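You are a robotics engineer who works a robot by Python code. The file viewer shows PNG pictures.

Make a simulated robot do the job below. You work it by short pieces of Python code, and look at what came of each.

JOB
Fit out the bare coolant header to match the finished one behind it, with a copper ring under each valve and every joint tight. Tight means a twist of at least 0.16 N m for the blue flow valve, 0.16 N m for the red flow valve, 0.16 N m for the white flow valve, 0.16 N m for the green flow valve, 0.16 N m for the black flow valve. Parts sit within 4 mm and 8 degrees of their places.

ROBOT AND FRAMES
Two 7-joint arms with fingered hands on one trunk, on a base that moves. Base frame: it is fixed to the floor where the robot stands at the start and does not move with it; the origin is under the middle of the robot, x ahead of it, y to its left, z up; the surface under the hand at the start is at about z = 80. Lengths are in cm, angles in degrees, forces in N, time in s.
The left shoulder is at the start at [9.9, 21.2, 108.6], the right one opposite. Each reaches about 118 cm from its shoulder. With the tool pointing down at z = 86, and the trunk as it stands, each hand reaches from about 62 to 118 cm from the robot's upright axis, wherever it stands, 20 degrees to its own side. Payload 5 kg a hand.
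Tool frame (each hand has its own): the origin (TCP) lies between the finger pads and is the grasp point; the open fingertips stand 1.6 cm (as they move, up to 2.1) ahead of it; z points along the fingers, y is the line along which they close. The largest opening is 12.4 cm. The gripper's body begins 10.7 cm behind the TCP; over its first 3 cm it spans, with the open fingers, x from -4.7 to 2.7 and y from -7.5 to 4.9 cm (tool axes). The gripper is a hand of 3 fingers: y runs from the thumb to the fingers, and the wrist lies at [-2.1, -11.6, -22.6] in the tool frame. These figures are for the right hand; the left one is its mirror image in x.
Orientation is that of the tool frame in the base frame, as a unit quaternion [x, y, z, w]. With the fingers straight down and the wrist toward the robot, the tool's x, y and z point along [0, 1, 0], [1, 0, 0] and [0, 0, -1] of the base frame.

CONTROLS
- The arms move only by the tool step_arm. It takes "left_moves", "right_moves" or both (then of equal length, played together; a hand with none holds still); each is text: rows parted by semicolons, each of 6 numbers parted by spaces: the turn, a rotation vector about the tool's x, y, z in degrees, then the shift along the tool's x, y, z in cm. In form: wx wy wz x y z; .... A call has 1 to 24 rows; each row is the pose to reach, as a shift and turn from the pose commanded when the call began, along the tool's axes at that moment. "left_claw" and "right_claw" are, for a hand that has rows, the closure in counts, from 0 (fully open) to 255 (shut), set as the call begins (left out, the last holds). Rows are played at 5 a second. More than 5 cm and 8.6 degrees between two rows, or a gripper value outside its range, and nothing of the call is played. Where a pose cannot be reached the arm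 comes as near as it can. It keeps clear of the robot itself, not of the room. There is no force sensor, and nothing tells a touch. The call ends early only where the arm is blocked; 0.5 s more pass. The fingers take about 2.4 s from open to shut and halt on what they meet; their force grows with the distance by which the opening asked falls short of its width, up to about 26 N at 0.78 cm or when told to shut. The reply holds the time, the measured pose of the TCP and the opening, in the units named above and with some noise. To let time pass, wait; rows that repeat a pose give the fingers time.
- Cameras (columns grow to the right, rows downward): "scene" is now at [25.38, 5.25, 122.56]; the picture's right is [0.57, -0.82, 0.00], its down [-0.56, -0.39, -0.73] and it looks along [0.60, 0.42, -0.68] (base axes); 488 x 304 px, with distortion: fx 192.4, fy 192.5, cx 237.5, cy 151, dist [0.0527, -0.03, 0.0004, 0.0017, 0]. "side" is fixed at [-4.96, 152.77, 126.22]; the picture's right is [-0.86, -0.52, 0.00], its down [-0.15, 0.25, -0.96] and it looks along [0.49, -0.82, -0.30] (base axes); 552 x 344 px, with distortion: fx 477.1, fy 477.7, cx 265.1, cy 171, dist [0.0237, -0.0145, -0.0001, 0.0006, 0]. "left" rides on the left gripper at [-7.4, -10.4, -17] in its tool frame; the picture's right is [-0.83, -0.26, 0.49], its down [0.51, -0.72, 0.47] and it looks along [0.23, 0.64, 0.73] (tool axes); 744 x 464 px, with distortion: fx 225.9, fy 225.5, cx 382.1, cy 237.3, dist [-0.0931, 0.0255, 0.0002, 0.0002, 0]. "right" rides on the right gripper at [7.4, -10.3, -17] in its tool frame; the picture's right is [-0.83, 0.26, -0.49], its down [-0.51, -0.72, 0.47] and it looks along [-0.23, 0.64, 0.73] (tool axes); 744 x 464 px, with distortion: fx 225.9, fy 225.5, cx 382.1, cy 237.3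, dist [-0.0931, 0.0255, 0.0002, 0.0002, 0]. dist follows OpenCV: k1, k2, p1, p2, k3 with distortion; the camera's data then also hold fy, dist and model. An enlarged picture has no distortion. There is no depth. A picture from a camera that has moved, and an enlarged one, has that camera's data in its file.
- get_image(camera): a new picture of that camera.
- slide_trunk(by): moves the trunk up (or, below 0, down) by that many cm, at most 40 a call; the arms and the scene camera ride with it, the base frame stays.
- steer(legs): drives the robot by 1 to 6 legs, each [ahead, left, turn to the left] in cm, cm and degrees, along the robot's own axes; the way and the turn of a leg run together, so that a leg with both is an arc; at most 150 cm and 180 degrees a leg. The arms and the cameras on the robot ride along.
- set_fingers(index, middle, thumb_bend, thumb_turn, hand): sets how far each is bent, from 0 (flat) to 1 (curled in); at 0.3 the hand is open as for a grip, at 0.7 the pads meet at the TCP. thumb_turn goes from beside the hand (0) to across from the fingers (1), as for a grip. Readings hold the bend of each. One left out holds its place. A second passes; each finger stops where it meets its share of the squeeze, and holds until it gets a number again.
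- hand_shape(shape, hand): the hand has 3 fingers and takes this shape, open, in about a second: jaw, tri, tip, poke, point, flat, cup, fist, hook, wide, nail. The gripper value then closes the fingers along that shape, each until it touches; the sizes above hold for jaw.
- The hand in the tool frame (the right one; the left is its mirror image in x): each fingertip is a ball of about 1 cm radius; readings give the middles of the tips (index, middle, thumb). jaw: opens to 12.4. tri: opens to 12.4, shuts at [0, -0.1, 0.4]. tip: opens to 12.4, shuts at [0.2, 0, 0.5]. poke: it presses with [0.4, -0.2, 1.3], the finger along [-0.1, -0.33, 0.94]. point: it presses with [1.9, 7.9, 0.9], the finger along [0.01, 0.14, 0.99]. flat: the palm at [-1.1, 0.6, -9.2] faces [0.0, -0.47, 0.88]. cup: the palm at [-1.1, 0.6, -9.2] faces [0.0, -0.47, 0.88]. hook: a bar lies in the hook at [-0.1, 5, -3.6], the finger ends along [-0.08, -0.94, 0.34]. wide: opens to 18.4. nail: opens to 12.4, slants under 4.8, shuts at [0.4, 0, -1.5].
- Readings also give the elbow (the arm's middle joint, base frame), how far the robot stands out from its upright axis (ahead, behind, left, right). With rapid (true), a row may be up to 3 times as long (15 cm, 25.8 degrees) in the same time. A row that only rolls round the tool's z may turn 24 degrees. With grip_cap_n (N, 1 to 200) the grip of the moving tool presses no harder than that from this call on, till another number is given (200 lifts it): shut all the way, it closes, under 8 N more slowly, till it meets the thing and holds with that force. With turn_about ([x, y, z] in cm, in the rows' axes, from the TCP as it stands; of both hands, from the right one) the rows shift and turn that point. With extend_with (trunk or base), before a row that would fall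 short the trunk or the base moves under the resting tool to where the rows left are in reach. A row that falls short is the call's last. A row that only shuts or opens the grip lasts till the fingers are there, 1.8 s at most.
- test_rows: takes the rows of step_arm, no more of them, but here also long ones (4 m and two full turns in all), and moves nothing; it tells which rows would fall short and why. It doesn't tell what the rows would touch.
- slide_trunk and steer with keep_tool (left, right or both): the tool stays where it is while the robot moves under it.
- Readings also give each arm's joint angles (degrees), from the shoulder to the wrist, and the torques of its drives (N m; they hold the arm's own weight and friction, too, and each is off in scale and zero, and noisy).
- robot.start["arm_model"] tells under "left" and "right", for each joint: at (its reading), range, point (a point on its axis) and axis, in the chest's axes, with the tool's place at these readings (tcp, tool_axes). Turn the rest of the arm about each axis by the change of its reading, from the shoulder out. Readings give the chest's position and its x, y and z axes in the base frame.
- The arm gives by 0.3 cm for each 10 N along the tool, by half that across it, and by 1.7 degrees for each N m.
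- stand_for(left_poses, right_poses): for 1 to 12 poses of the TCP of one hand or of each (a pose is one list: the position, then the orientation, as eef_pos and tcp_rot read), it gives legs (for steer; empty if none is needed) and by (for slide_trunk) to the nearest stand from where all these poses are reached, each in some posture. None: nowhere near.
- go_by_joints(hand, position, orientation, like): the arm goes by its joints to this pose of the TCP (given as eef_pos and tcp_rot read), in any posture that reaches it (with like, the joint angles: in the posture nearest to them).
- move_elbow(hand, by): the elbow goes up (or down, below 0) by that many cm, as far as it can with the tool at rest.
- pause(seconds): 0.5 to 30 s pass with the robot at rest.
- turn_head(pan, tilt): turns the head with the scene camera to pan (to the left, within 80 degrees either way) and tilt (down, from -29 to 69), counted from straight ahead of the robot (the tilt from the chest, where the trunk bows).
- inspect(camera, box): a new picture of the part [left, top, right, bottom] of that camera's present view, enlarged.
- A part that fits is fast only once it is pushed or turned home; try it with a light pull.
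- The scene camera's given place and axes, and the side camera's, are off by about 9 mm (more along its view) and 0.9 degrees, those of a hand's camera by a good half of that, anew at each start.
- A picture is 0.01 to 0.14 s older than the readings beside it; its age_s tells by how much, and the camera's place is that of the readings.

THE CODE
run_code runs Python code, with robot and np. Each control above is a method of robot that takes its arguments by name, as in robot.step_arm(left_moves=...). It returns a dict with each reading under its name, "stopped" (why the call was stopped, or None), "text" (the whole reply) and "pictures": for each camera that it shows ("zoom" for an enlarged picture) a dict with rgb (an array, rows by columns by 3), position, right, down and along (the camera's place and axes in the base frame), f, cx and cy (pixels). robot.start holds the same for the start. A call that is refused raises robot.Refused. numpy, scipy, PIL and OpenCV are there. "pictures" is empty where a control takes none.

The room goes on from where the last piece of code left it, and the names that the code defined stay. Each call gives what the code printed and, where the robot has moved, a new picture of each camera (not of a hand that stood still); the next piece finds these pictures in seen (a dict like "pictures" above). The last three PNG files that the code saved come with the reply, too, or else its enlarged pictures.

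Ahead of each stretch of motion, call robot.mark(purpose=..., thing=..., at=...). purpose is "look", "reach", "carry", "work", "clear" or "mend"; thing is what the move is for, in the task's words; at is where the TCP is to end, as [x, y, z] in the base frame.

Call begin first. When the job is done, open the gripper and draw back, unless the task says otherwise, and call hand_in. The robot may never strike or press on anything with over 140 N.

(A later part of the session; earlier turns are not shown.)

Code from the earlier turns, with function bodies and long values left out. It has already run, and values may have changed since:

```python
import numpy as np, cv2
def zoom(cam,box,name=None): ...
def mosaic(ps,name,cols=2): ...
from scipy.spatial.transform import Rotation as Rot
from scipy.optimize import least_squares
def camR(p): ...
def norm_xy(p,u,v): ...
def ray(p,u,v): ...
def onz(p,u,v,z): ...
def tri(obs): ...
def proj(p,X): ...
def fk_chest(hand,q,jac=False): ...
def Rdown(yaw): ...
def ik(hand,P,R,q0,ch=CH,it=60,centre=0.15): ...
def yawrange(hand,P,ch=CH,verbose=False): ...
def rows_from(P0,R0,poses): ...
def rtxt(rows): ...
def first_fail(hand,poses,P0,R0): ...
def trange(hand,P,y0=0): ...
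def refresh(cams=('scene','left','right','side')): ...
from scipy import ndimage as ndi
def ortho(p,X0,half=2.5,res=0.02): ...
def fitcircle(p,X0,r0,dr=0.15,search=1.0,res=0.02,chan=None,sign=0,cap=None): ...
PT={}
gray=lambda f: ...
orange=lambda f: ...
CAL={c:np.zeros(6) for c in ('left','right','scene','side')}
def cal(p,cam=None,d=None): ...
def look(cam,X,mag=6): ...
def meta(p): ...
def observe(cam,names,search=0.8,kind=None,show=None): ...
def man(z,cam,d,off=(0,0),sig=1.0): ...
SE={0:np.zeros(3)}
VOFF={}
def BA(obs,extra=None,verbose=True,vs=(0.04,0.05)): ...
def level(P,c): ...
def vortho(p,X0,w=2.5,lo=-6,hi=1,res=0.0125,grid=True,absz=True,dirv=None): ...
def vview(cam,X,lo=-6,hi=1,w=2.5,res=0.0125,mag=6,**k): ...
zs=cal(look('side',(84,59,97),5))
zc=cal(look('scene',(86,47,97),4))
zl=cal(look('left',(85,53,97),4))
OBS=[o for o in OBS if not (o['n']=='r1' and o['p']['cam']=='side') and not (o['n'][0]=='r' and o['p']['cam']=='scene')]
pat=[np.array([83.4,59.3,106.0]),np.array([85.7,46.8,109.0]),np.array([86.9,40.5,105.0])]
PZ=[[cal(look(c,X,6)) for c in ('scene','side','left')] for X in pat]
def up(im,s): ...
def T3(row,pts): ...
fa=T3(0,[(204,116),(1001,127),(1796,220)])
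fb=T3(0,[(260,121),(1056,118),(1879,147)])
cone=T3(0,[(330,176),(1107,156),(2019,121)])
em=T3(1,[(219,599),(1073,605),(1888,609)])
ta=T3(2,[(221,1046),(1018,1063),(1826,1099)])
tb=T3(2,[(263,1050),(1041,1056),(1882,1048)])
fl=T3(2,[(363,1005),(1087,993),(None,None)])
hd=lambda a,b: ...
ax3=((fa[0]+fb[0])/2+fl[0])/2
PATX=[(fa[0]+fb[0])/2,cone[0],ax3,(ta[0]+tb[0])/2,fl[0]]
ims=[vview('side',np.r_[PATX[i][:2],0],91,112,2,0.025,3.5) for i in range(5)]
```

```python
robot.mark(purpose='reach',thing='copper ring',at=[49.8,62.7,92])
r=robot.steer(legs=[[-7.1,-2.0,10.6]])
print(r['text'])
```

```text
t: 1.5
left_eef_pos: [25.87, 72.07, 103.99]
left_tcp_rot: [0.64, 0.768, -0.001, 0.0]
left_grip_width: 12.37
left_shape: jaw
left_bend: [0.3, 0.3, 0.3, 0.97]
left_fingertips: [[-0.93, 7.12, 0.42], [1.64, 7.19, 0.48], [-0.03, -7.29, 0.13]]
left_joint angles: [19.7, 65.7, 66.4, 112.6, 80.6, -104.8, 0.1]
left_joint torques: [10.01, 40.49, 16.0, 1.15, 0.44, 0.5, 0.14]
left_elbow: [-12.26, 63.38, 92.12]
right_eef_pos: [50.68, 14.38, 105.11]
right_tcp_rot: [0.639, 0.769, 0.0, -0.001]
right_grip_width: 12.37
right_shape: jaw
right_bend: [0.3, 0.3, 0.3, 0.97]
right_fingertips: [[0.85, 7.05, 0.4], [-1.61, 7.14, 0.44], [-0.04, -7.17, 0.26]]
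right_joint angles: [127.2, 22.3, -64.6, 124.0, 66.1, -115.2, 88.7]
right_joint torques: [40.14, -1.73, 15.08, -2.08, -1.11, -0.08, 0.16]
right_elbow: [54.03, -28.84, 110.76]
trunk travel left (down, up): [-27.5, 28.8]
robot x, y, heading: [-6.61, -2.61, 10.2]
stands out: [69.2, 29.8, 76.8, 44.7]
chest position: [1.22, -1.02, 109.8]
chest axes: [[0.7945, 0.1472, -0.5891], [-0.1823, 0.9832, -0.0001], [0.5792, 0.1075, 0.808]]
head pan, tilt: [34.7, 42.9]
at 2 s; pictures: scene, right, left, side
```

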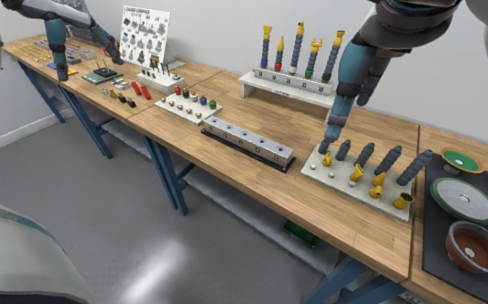

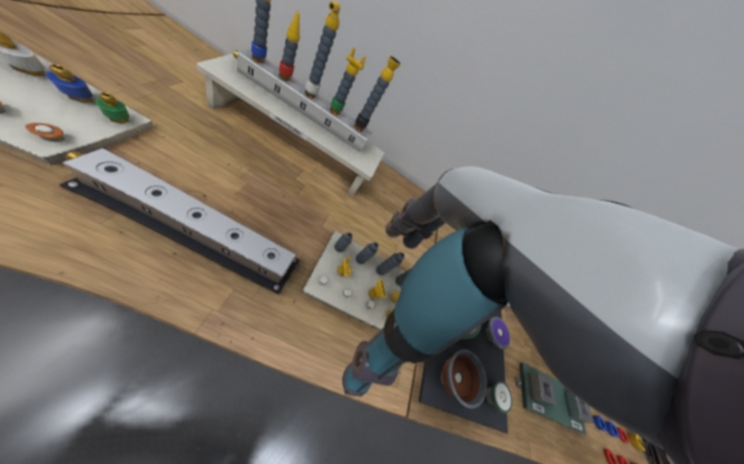

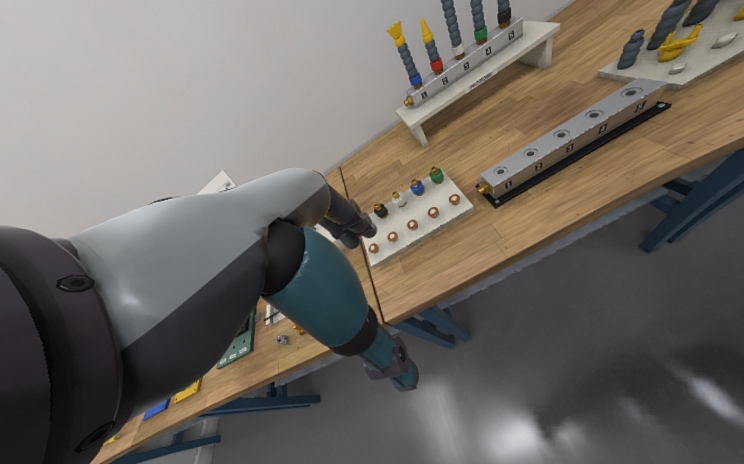

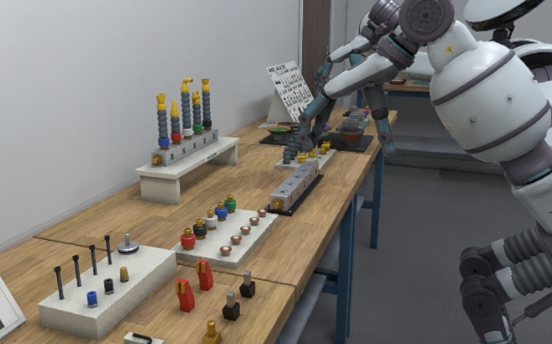

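```python
print(seen['left']['position'],seen['left']['along'].round(4))
for k in range(4):
    rr=robot.get_image(camera='left');p=rr['pictures']['left'];print(p['position'],list(p['along']),p['age_s'])
refresh()
STAND=1;VIEW=1;SE[1]=np.zeros(3);REF=1
VS=[]
o1=observe('left',['p1','p2','p3','p4','p5','v1','v2','v3','v4','h1','h2'],0.8)
o1+=observe('scene',[n for n in PT if n[0] in 'pvh'],0.8)
o1+=observe('right',['p1','p2','p3','p4','p5','h1','h2','h3','v1','v2'],0.8)
o1+=observe('side',['h1'],0.5)
mosaic(VS,'z1.png',10)
```

```text
[ 17.    63.05 121.13] [ 0.59  0.34 -0.73]
[ 17.    63.05 121.13] [np.float64(0.5895), np.float64(0.345), np.float64(-0.7304)] 0.105
[ 17.    63.05 121.13] [np.float64(0.5895), np.float64(0.345), np.float64(-0.7304)] 0.105
[ 17.    63.05 121.13] [np.float64(0.5895), np.float64(0.345), np.float64(-0.7304)] 0.105
[ 17.    63.05 121.13] [np.float64(0.5895), np.float64(0.345), np.float64(-0.7304)] 0.105
left p1 [49.93 52.83 85.11] d [0.15 0.04] r 0.660 s 4.4
left p2 [51.1  46.56 85.11] d [0.15 0.02] r 0.660 s 4.2
left p3 [52.26 40.3  85.11] d [0.13 0.02] r 0.660 s 4.2
left p4 [53.45 34.03 85.11] d [0.15 0.  ] r 0.660 s 4.0
left p5 [54.62 27.78 85.11] d [ 0.14 -0.  ] r 0.660 s 4.0
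left v1 [58.19 64.33 86.35] d [0.21 0.09] r 0.385 s 3.5
left v2 [57.23 69.44 86.35] d [0.21 0.1 ] r 0.385 s 3.3
left v3 [56.29 74.57 86.35] d [0.21 0.14] r 0.385 s 3.4
left v4 [55.33 79.68 86.35] d [0.22 0.15] r 0.385 s 3.5
left h1 [66.44 20.02 87.34] d [ 0.2  -0.04] r 0.385 s 3.7
left h2 [67.4  14.93 88.83] d [ 0.2  -0.05] r 0.385 s 2.1
scene p1 [49.69 52.8  85.11] d [-0.1   0.01] r 0.660 s 3.9
scene p2 [50.83 46.52 85.11] d [-0.12 -0.02] r 0.660 s 4.0
scene p3 [52.02 40.27 85.11] d [-0.11 -0.02] r 0.660 s 4.0
scene p4 [53.18 34.   85.11] d [-0.13 -0.04] r 0.660 s 4.2
scene p5 [54.34 27.73 85.11] d [-0.14 -0.05] r 0.660 s 4.2
scene v1 [57.88 64.29 86.35] d [-0.11  0.04] r 0.385 s 2.6
scene h1 [66.1  20.76 87.34] d [-0.14  0.7 ] r 0.385 s 1.2
scene v2 [56.89 69.36 86.35] d [-0.13  0.02] r 0.385 s 2.6
scene h2 [67.08 14.93 88.83] d [-0.11 -0.05] r 0.385 s 3.4
scene v3 [55.97 74.52 86.35] d [-0.11  0.09] r 0.385 s 2.4
scene h3 [68.03  9.84 90.32] d [-0.11 -0.05] r 0.385 s 3.4
scene v4 [55.03 79.59 86.35] d [-0.09  0.05] r 0.385 s 2.3
scene h4 [68.96  4.75 91.81] d [-0.13 -0.06] r 0.385 s 3.6
scene v5 [54.06 84.68 86.35] d [-0.1   0.05] r 0.385 s 2.3
scene h5 [69.89 -0.33 93.29] d [-0.14 -0.05] r 0.385 s 3.6
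right p1 [49.57 52.85 85.11] d [-0.22  0.06] r 0.660 s 5.2
right p2 [50.75 46.57 85.11] d [-0.2   0.03] r 0.660 s 5.0
right p3 [51.94 40.31 85.11] d [-0.19  0.02] r 0.660 s 4.7
right p4 [53.12 34.04 85.11] d [-0.18  0.01] r 0.660 s 4.5
right p5 [54.31 27.78 85.11] d [-0.16  0.  ] r 0.660 s 4.6
right h1 [66.09 20.11 87.34] d [-0.15  0.05] r 0.385 s 3.1
right h2 [67.04 15.02 88.83] d [-0.16  0.04] r 0.385 s 3.2
right h3 [68.01  9.95 90.32] d [-0.14  0.06] r 0.385 s 3.1
right v1 [57.74 64.4  86.35] d [-0.25  0.16] r 0.385 s 3.4
right v2 [56.78 69.54 86.35] d [-0.24  0.19] r 0.385 s 3.3
side h1 [66.44 19.75 87.34] d [ 0.19 -0.31] r 0.385 s 2.3
at 2 s; pictures: z1.png
```

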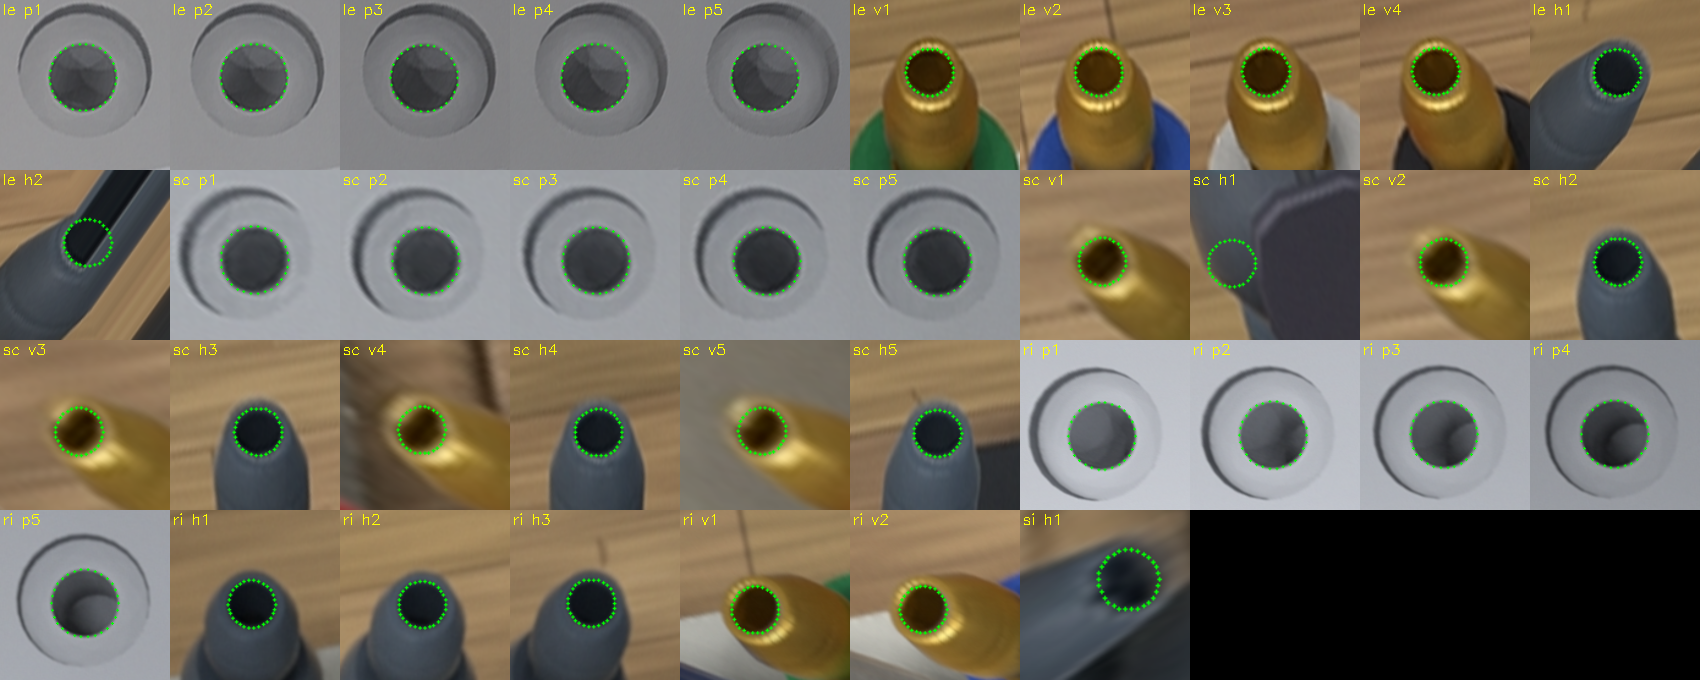

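```python
OBS+= [o for o in o1 if not ((o['p']['cam'],o['n']) in (('left','h2'),('scene','h1'),('side','h1')))]
for o in OBS: o['stand']=0
SE={0:np.zeros(3)};REF=0;STAND=0
e=BA(OBS,level,vs=(0.08,0.1))
PSI=hd(PT['p1'],PT['p5'])-90;print('PSI',PSI)
Uv=np.array([np.cos(np.radians(PSI)),np.sin(np.radians(PSI)),0]);Vv=np.array([-Uv[1],Uv[0],0]);Zv=np.array([0,0,1.])
LAST=dict(r);LOG=[]
CMD={h:(np.array(r[h+'_eef_pos']),Rdown(10.5)) for h in ('left','right')}
def yaw_of(R): return np.degrees(np.arctan2(R[1,1],R[0,1]))
YAW={'left':10.5,'right':10.5}
def path(hand,wps,v=4.0,w=8.0,acc=1.5,blend=2.0,vend=None):
    """wps: list of (pos,yaw); tool stays pointing down; corners are rounded"""
    pts=[np.r_[CMD[hand][0],YAW[hand]]]+[np.r_[np.array(p,float),y] for p,y in wps]
    sc=np.array([1,1,1,v/w]);Q=[p*sc for p in pts]
    nrm=lambda d:np.maximum(np.linalg.norm(d[...,:3],axis=-1),np.abs(d[...,3]))
    dense=[Q[0]]
    for i in range(1,len(Q)):
        if i<len(Q)-1:
            l0,l1=nrm(Q[i]-Q[i-1]),nrm(Q[i+1]-Q[i]);b=min(blend,l0*.45,l1*.45)
            a_=Q[i]+(Q[i-1]-Q[i])*b/max(l0,1e-9);c_=Q[i]+(Q[i+1]-Q[i])*b/max(l1,1e-9)
            dense+=[(1-t)**2*a_+2*t*(1-t)*Q[i]+t*t*c_ for t in np.linspace(0,1,9)]
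        else: dense.append(Q[i])
    D_=np.array(dense);s=np.r_[0,np.cumsum(nrm(np.diff(D_,axis=0))+1e-9)];Lt=s[-1]
    for n in range(1,200):
        k=np.arange(n);sp=np.minimum(v,np.minimum(acc*(k+0.7),(acc if vend is None else vend)*(n-k-0.3)))
        if sp.sum()>=Lt: break
    ss=np.cumsum(sp)/sp.sum()*Lt
    return [np.array([np.interp(x,s,D_[:,j]) for j in range(4)])/sc for x in ss]
TILT={'left':np.eye(3),'right':np.eye(3)}
def play(left=None,right=None,lclaw=None,rclaw=None,quiet=False,test=False,**kw):
    global LAST
    tr={h:list(t) for h,t in (('left',left),('right',right)) if t is not None}
    n=max(len(t) for t in tr.values())
    for t in tr.values(): t+= [t[-1]]*(n-len(t))
    for i0 in range(0,n,24):
        a=dict(kw)
        for h,t in tr.items():
            a[h+'_moves']=rtxt(rows_from(*CMD[h],[(p[:3],Rdown(p[3])) for p in t[i0:i0+24]]))
        if test:
            print(robot.test_rows(**{k:v for k,v in a.items() if k.endswith('moves')})['text']);continue
        if lclaw is not None: a['left_claw']=int(lclaw)
        if rclaw is not None: a['right_claw']=int(rclaw)
        r=robot.step_arm(**a);LAST=r
        for h,t in tr.items():
            p=t[min(i0+23,n-1)];CMD[h]=(p[:3].copy(),Rdown(p[3]));YAW[h]=p[3]
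            LOG.append((h,p.copy(),{k[len(h)+1:]:v for k,v in r.items() if k.startswith(h+'_')},r['t']))
        if r['stopped'] or 'short' in r['text']: print('!!',r['stopped'],r['text']);raise RuntimeError('stopped')
    if test: return
    if not quiet:
        for h in tr: status(h)
    return r
def status(h):
    r=LAST;R=Rot.from_quat(r[h+'_tcp_rot']).as_matrix()
    print('t',r['t'],h,'cmd',CMD[h][0],'yaw %.1f'%YAW[h],'err',np.array(r[h+'_eef_pos'])-CMD[h][0],np.degrees(Rot.from_matrix(R@CMD[h][1].T).as_rotvec()),'w',r[h+'_grip_width'],r[h+'_bend'])
    print('   tips',r[h+'_fingertips'],'q',r[h+'_joint angles'],'tau',r[h+'_joint torques'],'elbow',r[h+'_elbow'])
def claw(w): return int(round(255*(1-w/12.4)))
tl=path('left',[(PT['r1']+[0,0,6],PSI)]);tr_=path('right',[((63,-3,104),40)])
play(tl,tr_,test=True)
robot.mark(purpose='reach',thing='copper ring',at=list(PT['r1']+[0,0,6]))
r=robot.hand_shape(shape='nail',hand='left');print(r['left_fingertips'],r['left_grip_width'],r['left_eef_pos'])
play(tl,tr_,lclaw=claw(3.5))
```

```text
left [ 0.24  0.47 -0.04 -0.08 -0.05 -0.01] sd [0.21 0.16 0.16 0.26 0.26 0.26]
right [-0.15  0.04 -0.05 -0.11 -0.12  0.47] sd [0.22 0.16 0.16 0.25 0.25 0.26]
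scene [-0.18 -0.71 -0.46  0.04 -0.01 -1.63] sd [0.22 0.17 0.16 0.25 0.29 0.29]
side [-0.21  0.16  0.37  0.37 -0.04  0.01] sd [0.16 0.18 0.28 0.46 0.4  0.53]
h1 [66.25 19.96 87.24] [0.29 0.25 0.29]
h2 [67.22 14.87 88.73] [0.29 0.26 0.29]
h3 [68.17  9.78 90.22] [0.3  0.27 0.29]
h4 [69.13  4.69 91.71] [0.3  0.28 0.29]
h5 [70.09 -0.4  93.2 ] [0.31 0.29 0.29]
p1 [49.73 52.74 85.01] [0.27 0.24 0.29]
p2 [50.9  46.46 85.01] [0.26 0.23 0.29]
p3 [52.09 40.2  85.01] [0.26 0.23 0.29]
p4 [53.27 33.93 85.01] [0.26 0.23 0.29]
p5 [54.45 27.66 85.01] [0.27 0.23 0.29]
r1 [49.64 62.69 83.27] [0.28 0.26 0.29]
r2 [48.68 67.78 83.27] [0.28 0.26 0.29]
r3 [47.73 72.88 83.27] [0.29 0.27 0.29]
r4 [46.77 77.99 83.27] [0.29 0.29 0.29]
r5 [45.81 83.1  83.27] [0.3  0.3  0.29]
v1 [57.9  64.24 86.27] [0.29 0.26 0.29]
v2 [56.94 69.35 86.27] [0.29 0.27 0.29]
v3 [55.98 74.45 86.27] [0.3  0.28 0.29]
v4 [55.02 79.55 86.27] [0.3  0.29 0.29]
v5 [54.05 84.65 86.27] [0.31 0.31 0.29]
SE {0: array([0., 0., 0.])} rms mm 0.05206599877054668
PSI 10.667112394134662
every row is in reach
left fingertips at the last pose, as now bent (base frame): [[56.8, 63.1, 88.9], [56.5, 65.5, 88.8], [42.6, 61.3, 89.1]]
right fingertips at the last pose, as now bent (base frame): [[67.9, 2.3, 103.4], [69.6, 0.4, 103.3], [57.5, -7.6, 103.6]]
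[[-0.18, 7.13, 0.23], [1.31, -0.4, -5.56], [-0.03, -7.29, 0.13]] 11.6 [25.92, 72.13, 104.11]
t 5.2 left cmd [49.64 62.69 89.27] yaw 10.7 err [-0.06 -0.18 -0.02] [-0.1   0.23 -0.2 ] w 3.47 [0.7, 0.93, 0.5, 1.0]
   tips [[-0.28, 2.69, -1.48], [1.34, -0.43, -5.73], [-0.33, -2.8, -1.63]] q [16.9, 90.7, 22.7, 111.5, 76.8, -59.1, 25.6] tau [21.48, 36.95, 22.65, -2.88, 0.11, 0.29, 0.0] elbow [-6.17, 67.69, 109.61]
t 5.2 right cmd [ 63.  -3. 104.] yaw 40.0 err [ 0.01 -0.01 -0.26] [-0.1  -0.21 -0.05] w 12.37 [0.3, 0.3, 0.3, 0.97]
   tips [[0.85, 7.05, 0.4], [-1.61, 7.14, 0.44], [-0.04, -7.17, 0.26]] q [125.0, 52.9, -65.0, 119.3, 79.2, -81.6, 36.3] tau [37.41, -1.74, 16.94, -1.22, -0.46, 0.87, 0.16] elbow [44.28, -51.28, 109.41]
at 5 s; pictures: scene, right, left, side
```

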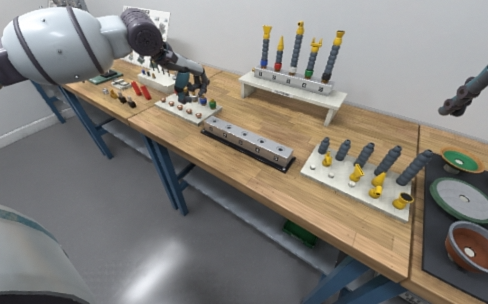

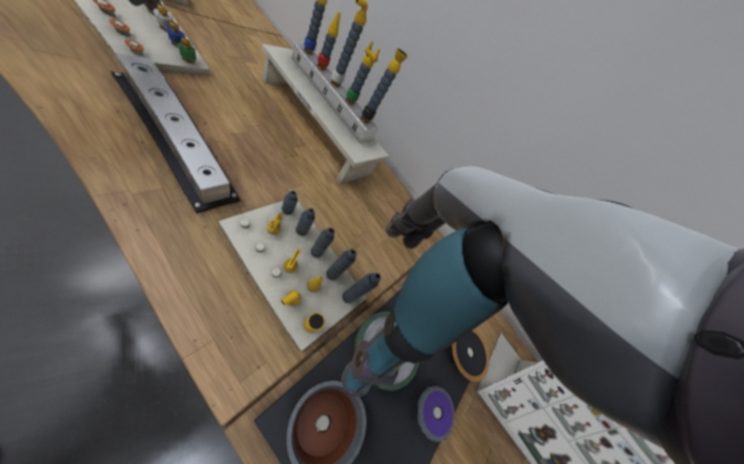

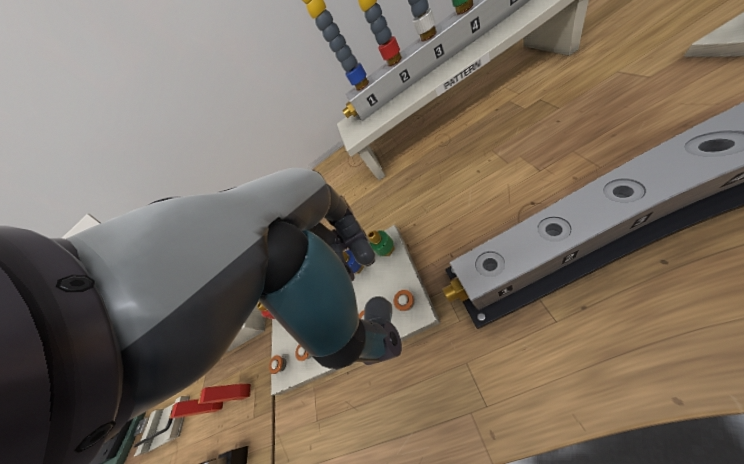

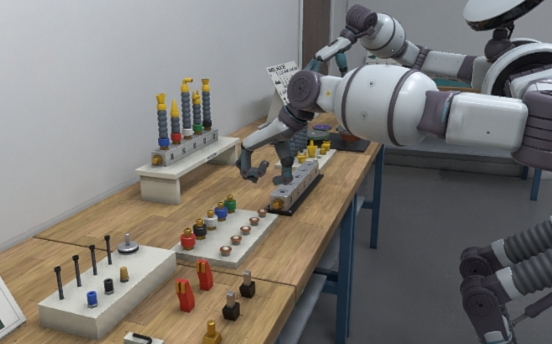

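```python
refresh();VIEW=2;VS=[]
o2=observe('left',['p1','p2','p3','p4','v1','r1'],0.6)
o2+=observe('right',['p2','p3','p4','p5','h1','h2','h3','h4','h5'],0.7)
o2+=observe('scene',['h1','p1','p3','p5','h5'],0.4)
mosaic(VS,'z1.png',10)
Pt=CMD['left'][0]
zs=look('side',Pt+[0,0,2]);zl=look('left',Pt+[0,0,1],5);zc=look('scene',Pt+[0,0,1])
mosaic([up(zs['rgb'],1.5),zl,up(zc['rgb'],1.5)],'z2.png',2)
```

```text
left p1 [49.79 52.78 85.01] d [0.07 0.04] r 0.660 s 4.8
left p2 [50.97 46.5  85.01] d [0.07 0.04] r 0.660 s 4.6
left p3 [52.16 40.22 85.01] d [0.07 0.02] r 0.660 s 4.5
left p4 [53.36 33.95 85.01] d [0.09 0.02] r 0.660 s 4.1
left v1 [57.96 64.28 86.27] d [0.05 0.04] r 0.385 s 4.0
left r1 [49.68 62.68 83.27] d [ 0.04 -0.01] r 1.224 s 2.2
right p2 [50.97 45.98 85.01] d [ 0.07 -0.48] r 0.660 s 3.4
right p3 [52.15 39.7  85.01] d [ 0.06 -0.5 ] r 0.660 s 4.1
right p4 [53.33 33.43 85.01] d [ 0.06 -0.5 ] r 0.660 s 5.1
right p5 [54.51 27.15 85.01] d [ 0.06 -0.51] r 0.660 s 5.2
right h1 [66.29 19.48 87.24] d [ 0.05 -0.48] r 0.385 s 3.4
right h2 [67.26 14.38 88.73] d [ 0.05 -0.49] r 0.385 s 3.5
right h3 [68.21  9.29 90.22] d [ 0.03 -0.5 ] r 0.385 s 3.5
right h4 [69.17  4.21 91.71] d [ 0.04 -0.48] r 0.385 s 3.4
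right h5 [70.13 -0.88 93.2 ] d [ 0.04 -0.48] r 0.385 s 3.4
scene h1 [66.23 19.96 87.24] d [-0.02 -0.  ] r 0.385 s 3.5
scene p1 [49.72 52.73 85.01] d [-0.   -0.01] r 0.660 s 3.3
scene p3 [52.08 40.2  85.01] d [-0.01  0.  ] r 0.660 s 3.8
scene p5 [54.42 27.66 85.01] d [-0.03 -0.01] r 0.660 s 4.2
scene h5 [70.06 -0.39 93.2 ] d [-0.03  0.01] r 0.385 s 3.5
at 5 s; pictures: z1.png, z2.png
```

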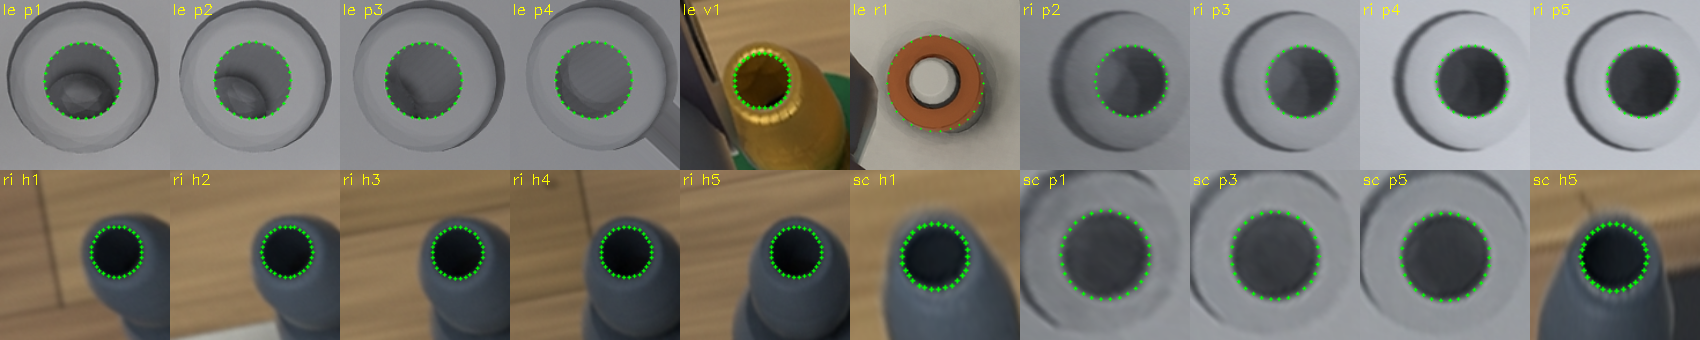

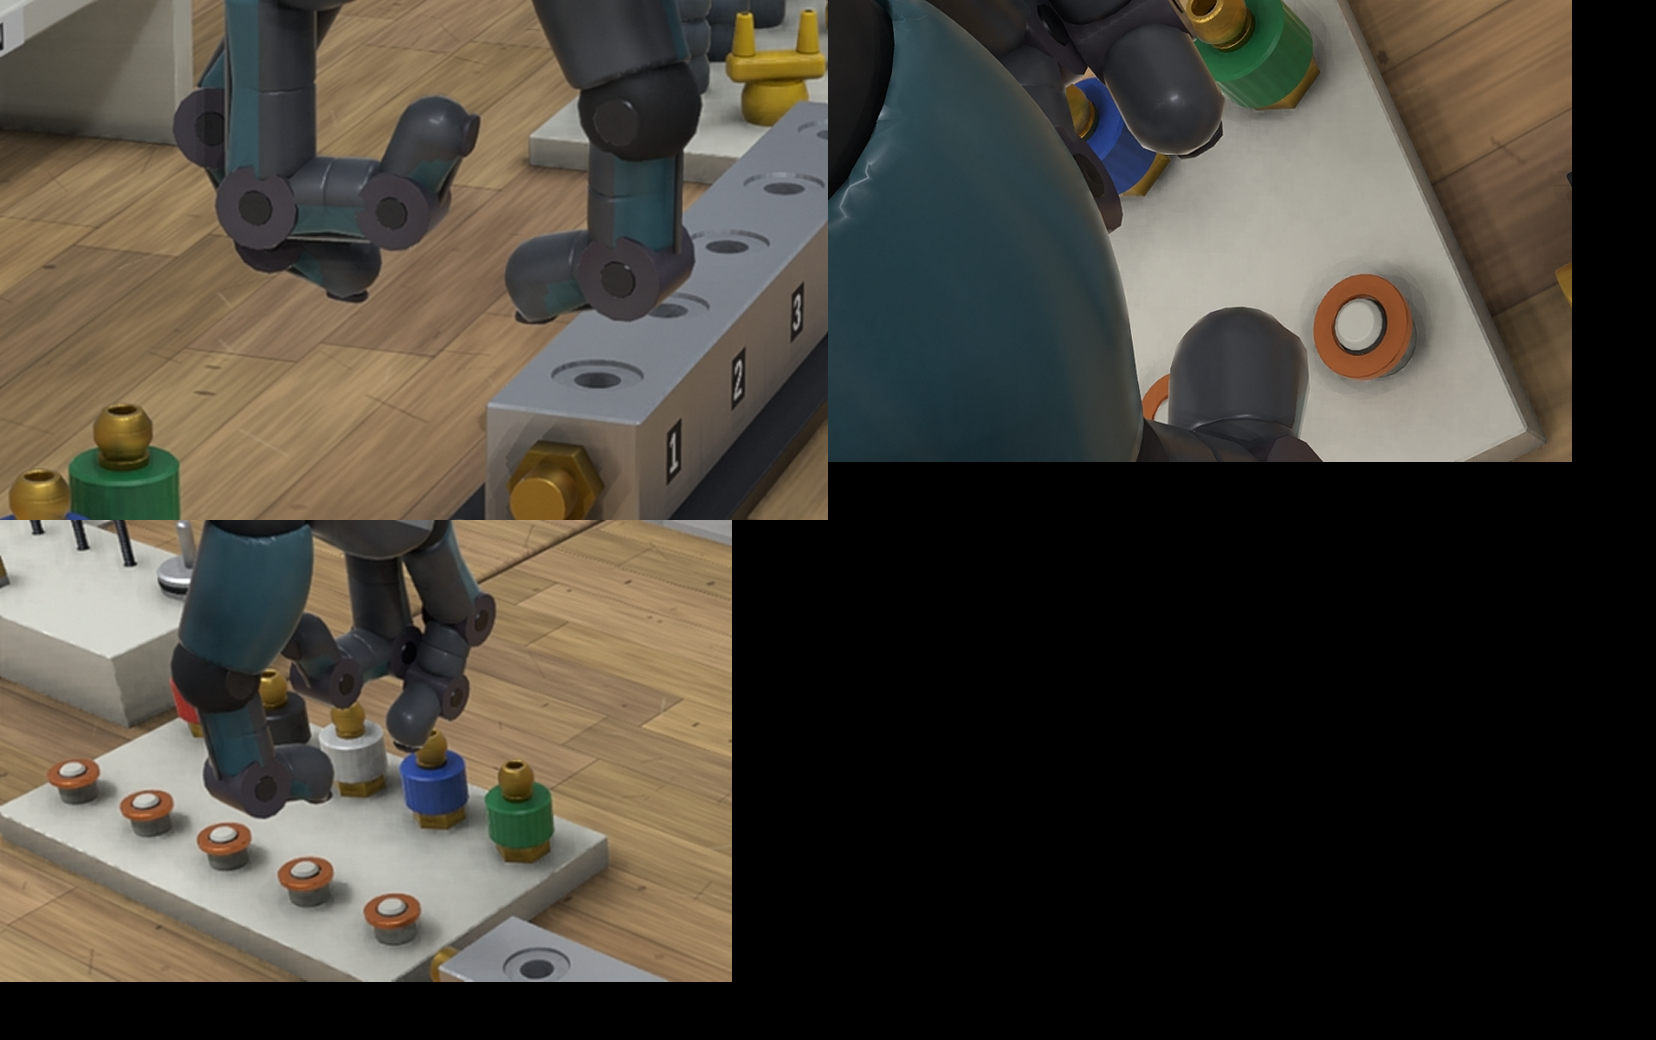

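```python
OBS+=o2
e=BA(OBS,level,vs=(0.12,0.15))
print({k:v.round(2) for k,v in VOFF.items()})
Pc,Rc=CMD['left']
mid=Pc+Rc@np.array([-0.3,0,0])
zs=cal(look('side',mid+[0,0,1.5]));zc=cal(look('scene',mid+[0,0,1.5]))
ia=vortho(zs,mid,6,-1,4,0.008,dirv=-Uv);ib=vortho(zc,mid,6,-1,4,0.008,dirv=-Uv)
mosaic([ia,ib],'z1.png',1);print(mid)
```

```text
left [ 0.3   0.41 -0.08 -0.07 -0.12  0.12] sd [0.21 0.15 0.15 0.24 0.24 0.25]
right [-0.17  0.04 -0.11  0.02 -0.33  0.61] sd [0.18 0.16 0.15 0.23 0.23 0.26]
scene [-0.19 -0.69 -0.5   0.24 -0.06 -1.63] sd [0.2  0.17 0.15 0.25 0.28 0.3 ]
side [-0.17  0.1   0.41  0.26  0.11 -0.18] sd [0.16 0.17 0.26 0.44 0.39 0.5 ]
h1 [66.58 19.87 87.16] [0.22 0.21 0.29]
h2 [67.56 14.76 88.65] [0.22 0.21 0.29]
h3 [68.52  9.66 90.15] [0.23 0.22 0.29]
h4 [69.49  4.55 91.64] [0.23 0.23 0.29]
h5 [70.46 -0.57 93.14] [0.24 0.24 0.29]
p1 [49.98 52.75 84.91] [0.22 0.21 0.28]
p2 [51.17 46.46 84.91] [0.22 0.2  0.28]
p3 [52.36 40.17 84.91] [0.22 0.2  0.28]
p4 [53.55 33.88 84.9 ] [0.21 0.2  0.28]
p5 [54.74 27.6  84.9 ] [0.21 0.2  0.28]
r1 [49.89 62.7  83.14] [0.24 0.22 0.28]
r2 [48.93 67.82 83.14] [0.24 0.23 0.28]
r3 [47.98 72.93 83.14] [0.25 0.24 0.28]
r4 [47.02 78.05 83.14] [0.26 0.25 0.28]
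r5 [46.04 83.17 83.14] [0.27 0.26 0.28]
v1 [58.18 64.29 86.17] [0.24 0.22 0.29]
v2 [57.21 69.4  86.17] [0.24 0.23 0.29]
v3 [56.24 74.51 86.17] [0.25 0.24 0.29]
v4 [55.28 79.63 86.16] [0.26 0.25 0.29]
v5 [54.3  84.74 86.17] [0.27 0.26 0.29]
SE {0: array([0., 0., 0.])} rms mm 0.05466125944631502
{(0, 'left'): array([ 0.03, -0.03, -0.03, -0.07, -0.04,  0.02]), (0, 'right'): array([ 0.01, -0.04, -0.06,  0.03,  0.04,  0.03]), (0, 'scene'): array([ 0.02, -0.03,  0.  ,  0.01,  0.01, -0.04]), (1, 'left'): array([-0.  ,  0.07, -0.01,  0.01,  0.05, -0.  ]), (1, 'right'): array([-0.03,  0.05,  0.05,  0.05,  0.04,  0.03]), (1, 'scene'): array([-0.02,  0.01, -0.01, -0.  , -0.02,  0.02]), (2, 'left'): array([-0.  , -0.  ,  0.04,  0.05, -0.03, -0.01]), (2, 'right'): array([ 0.01, -0.  , -0.  , -0.08, -0.14,  0.01]), (2, 'scene'): array([-0.  , -0.  , -0.  ,  0.  ,  0.01, -0.03])}
[49.69 62.4  89.27]
at 5 s; pictures: z1.png
```

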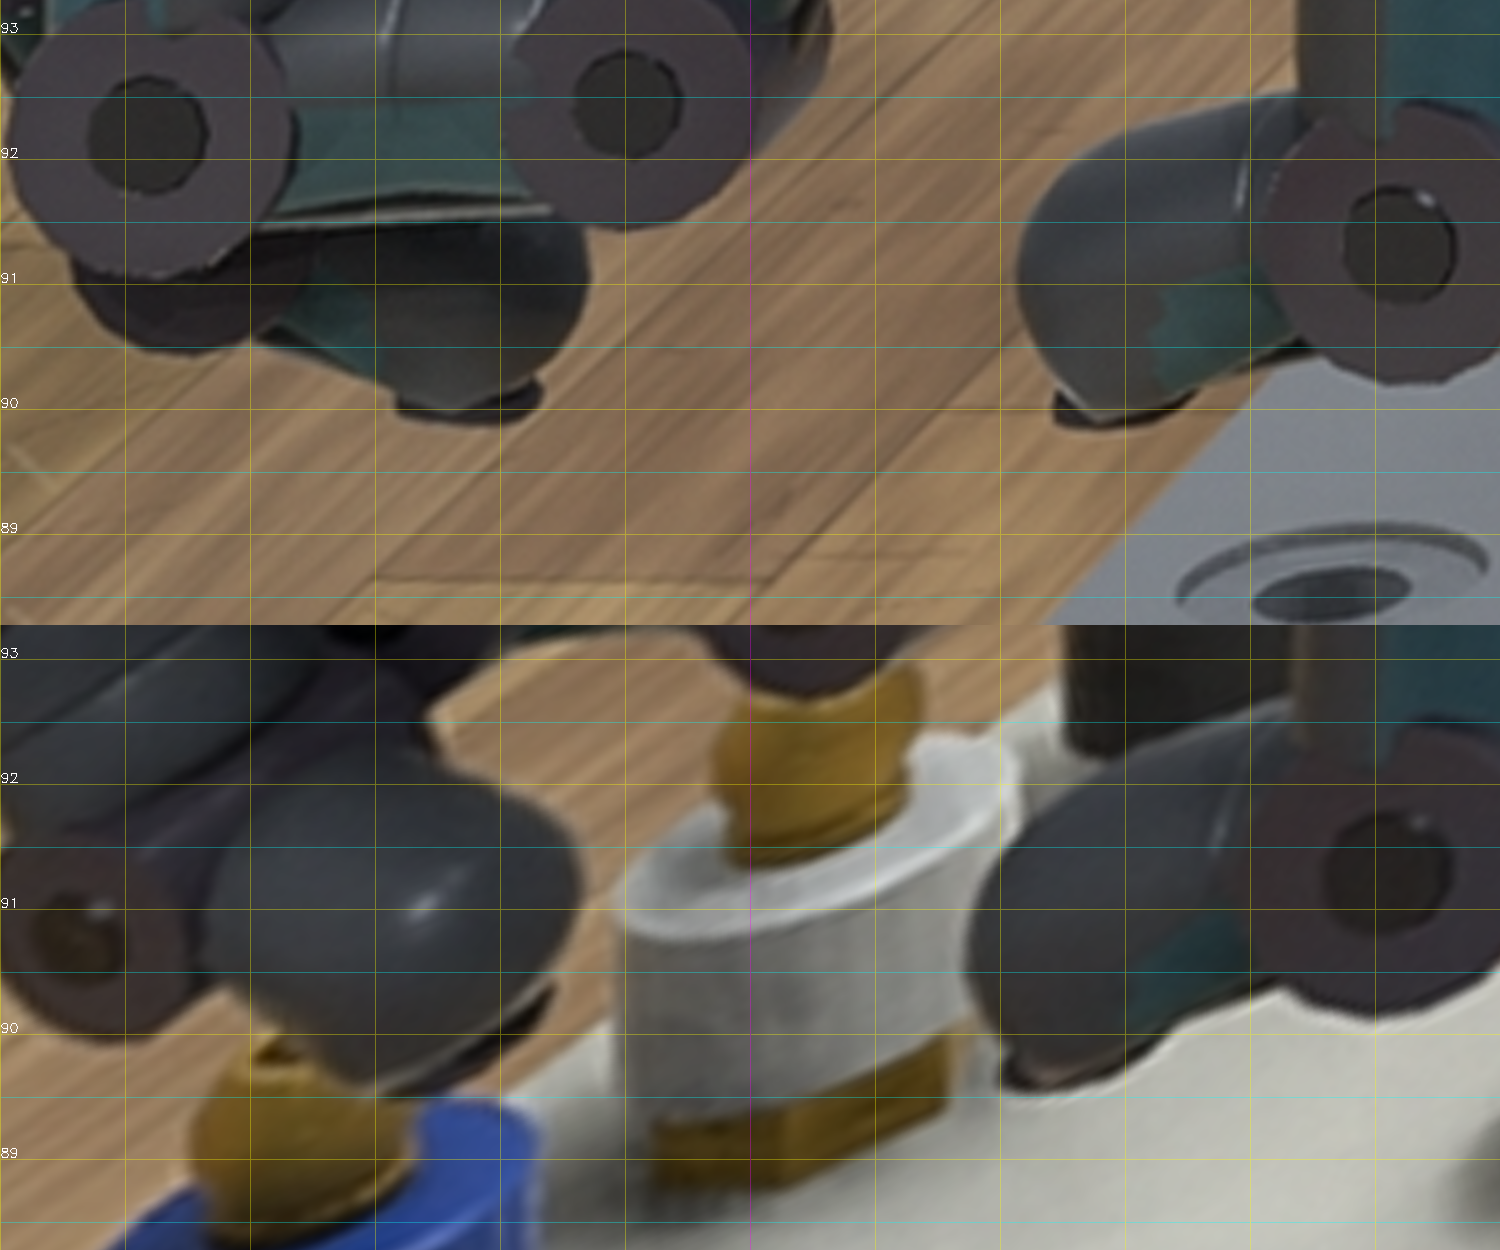

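```python
def calv(p,view=None):
    cam=p['cam'];return cal(p,cam,CAL[cam]+VOFF.get((VIEW if view is None else view,cam),np.zeros(6)))
def sph_outline(p,C,r,ang):
    d=C-p['position'];L=np.linalg.norm(d);d=d/L
    a=p['right']-d*(p['right']@d);a/=np.linalg.norm(a);b=np.cross(d,a)
    rr=r*np.sqrt(1-(r/L)**2);cc=C-d*r*r/L
    t=np.radians(ang);return proj(p,cc+rr*(np.outer(np.cos(t),a)+np.outer(np.sin(t),b)))
def edge_along(im,pts,nrm,rng):
    f=ndi.gaussian_filter(im.astype(float),(0.8,0.8,0));s=np.arange(-rng,rng+.01,0.25)
    X=pts[:,None,:]+s[None,:,None]*nrm[:,None,:]
    prof=np.stack([ndi.map_coordinates(f[...,k],[X[...,1],X[...,0]],order=1) for k in range(3)],-1)
    g=np.linalg.norm(np.gradient(prof,axis=1),axis=-1);i=g.argmax(1)
    return X[np.arange(len(pts)),i],g.max(1)
def fit_sphere(views,C0,r0=1.0,fixr=False,rng=0.25):
    C=np.array(C0,float);r_=r0
    for it in range(3):
        data=[]
        for p,ang in views:
            o=sph_outline(p,C,r_,ang);n=sph_outline(p,C,r_*1.05,ang)-o;n/=np.linalg.norm(n,axis=1)[:,None]
            E,g=edge_along(p['rgb'],o,n,rng/(it+1)*p['f']/np.linalg.norm(C-p['position'])+1)
            data.append((p['position'],np.array([ray(p,*e)[1] for e in E]),E))
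        def res(x):
            return np.concatenate([(np.linalg.norm(np.cross(x[:3]-o,D),axis=1)-(r0 if fixr else x[3]))/0.02 for o,D,E in data]+[(x[:3]-C0)/1.0])
        x=least_squares(res,np.r_[C,r_],loss='soft_l1').x;C=x[:3];r_=r0 if fixr else x[3]
    ims=[]
    for (p,ang),(o,D,E) in zip(views,data):
        im=p['rgb'].copy()
        for e_ in sph_outline(p,C,r_,np.arange(0,360,6)): cv2.circle(im,tuple(np.round(e_).astype(int)),1,(0,255,0),-1)
        for e_ in E: cv2.circle(im,tuple(np.round(e_).astype(int)),1,(255,0,0),-1)
        u,v=proj(p,C)[0];k=1.6*p['f']/np.linalg.norm(C-p['position'])
        ims.append(cv2.warpAffine(im,np.array([[150/k,0,150-u*150/k],[0,150/k,150-v*150/k]]),(300,300),flags=cv2.INTER_CUBIC))
    return C,r_,ims
tips=np.array(LAST['left_fingertips']);Pm=np.array(LAST['left_eef_pos']);Rm=Rot.from_quat(LAST['left_tcp_rot']).as_matrix()
g=lambda c,X:calv(look(c,X))
Th=Pm+Rm@tips[2]+[-0.25,0,0.2];Ix=Pm+Rm@tips[0]+[-0.25,0,0.2]
Ct,rt,i1=fit_sphere([(g('left',Th),np.arange(-170,0,5)),(g('side',Th),np.arange(140,255,4)),(g('scene',Th),np.arange(-80,50,4))],Th)
Ci,ri,i2=fit_sphere([(g('left',Ix),np.arange(85,150,4)),(g('side',Ix),np.arange(-20,45,3)),(g('scene',Ix),np.arange(110,230,4))],Ix)
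mosaic(i1+i2,'z1.png',3)
print(Ct,rt,Ct-(Pm+Rm@tips[2]));print(Ci,ri,Ci-(Pm+Rm@tips[0]))
```

```text
[46.56 61.7  91.12] 1.0633887168539007 [-0.33  0.02  0.23]
[52.4  62.61 90.79] 1.1857697712709496 [ 0.12 -0.12  0.07]
at 5 s; pictures: z1.png
```

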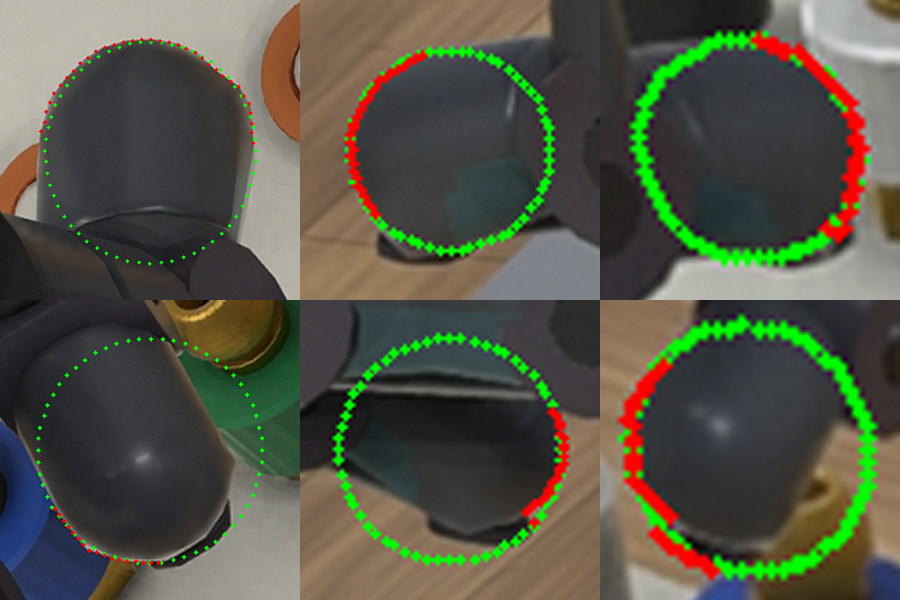

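```python
Ix=Pm+Rm@tips[0]+[-0.2,0,0.23]
Ci,ri,i2=fit_sphere([(g('left',Ix),np.r_[np.arange(-25,15,4),np.arange(80,155,4)]),(g('side',Ix),np.arange(-20,40,3)),(g('scene',Ix),np.arange(150,235,4))],Ix,0.95,rng=0.2)
print(Ci,ri,Ci-(Pm+Rm@tips[0]))
zl=g('left',mid+[0,0,1]);zs=g('side',mid+[0,0,1]);zc=g('scene',mid+[0,0,1])
mosaic(i2,'z1.png',3)
NI=Ci-0.65*Uv-[0,0,1.0];NT=Ct+0.7*Uv-[0,0,1.1]
ims=[]
for z in (zl,zs,zc):
  for X in (NI,NT):
    u,v=proj(z,X)[0];k=1.5*z['f']/np.linalg.norm(X-z['position'])
    im=cv2.warpAffine(z['rgb'],np.array([[200/k,0,200-u*200/k],[0,200/k,200-v*200/k]]),(400,400),flags=cv2.INTER_CUBIC)
    im=(255*(im/255.)**0.6).astype(np.uint8)
    for dv,col in ((Uv,(255,0,0)),(Vv,(0,255,0)),(Zv,(0,100,255))):
        for s in np.arange(-.5,.51,.1):
            q=(proj(z,X+s*dv)[0]-[u,v])*200/k+200;cv2.circle(im,tuple(np.round(q).astype(int)),1,col,-1)
    ims.append(im)
mosaic([ims[i] for i in (0,2,4,1,3,5)],'z2.png',3);print(NI,NT)
```

```text
[52.08 62.64 90.92] 0.9363673759343898 [-0.2  -0.09  0.2 ]
[51.44 62.52 89.92] [47.25 61.83 90.02]
at 5 s; pictures: z1.png, z2.png
```

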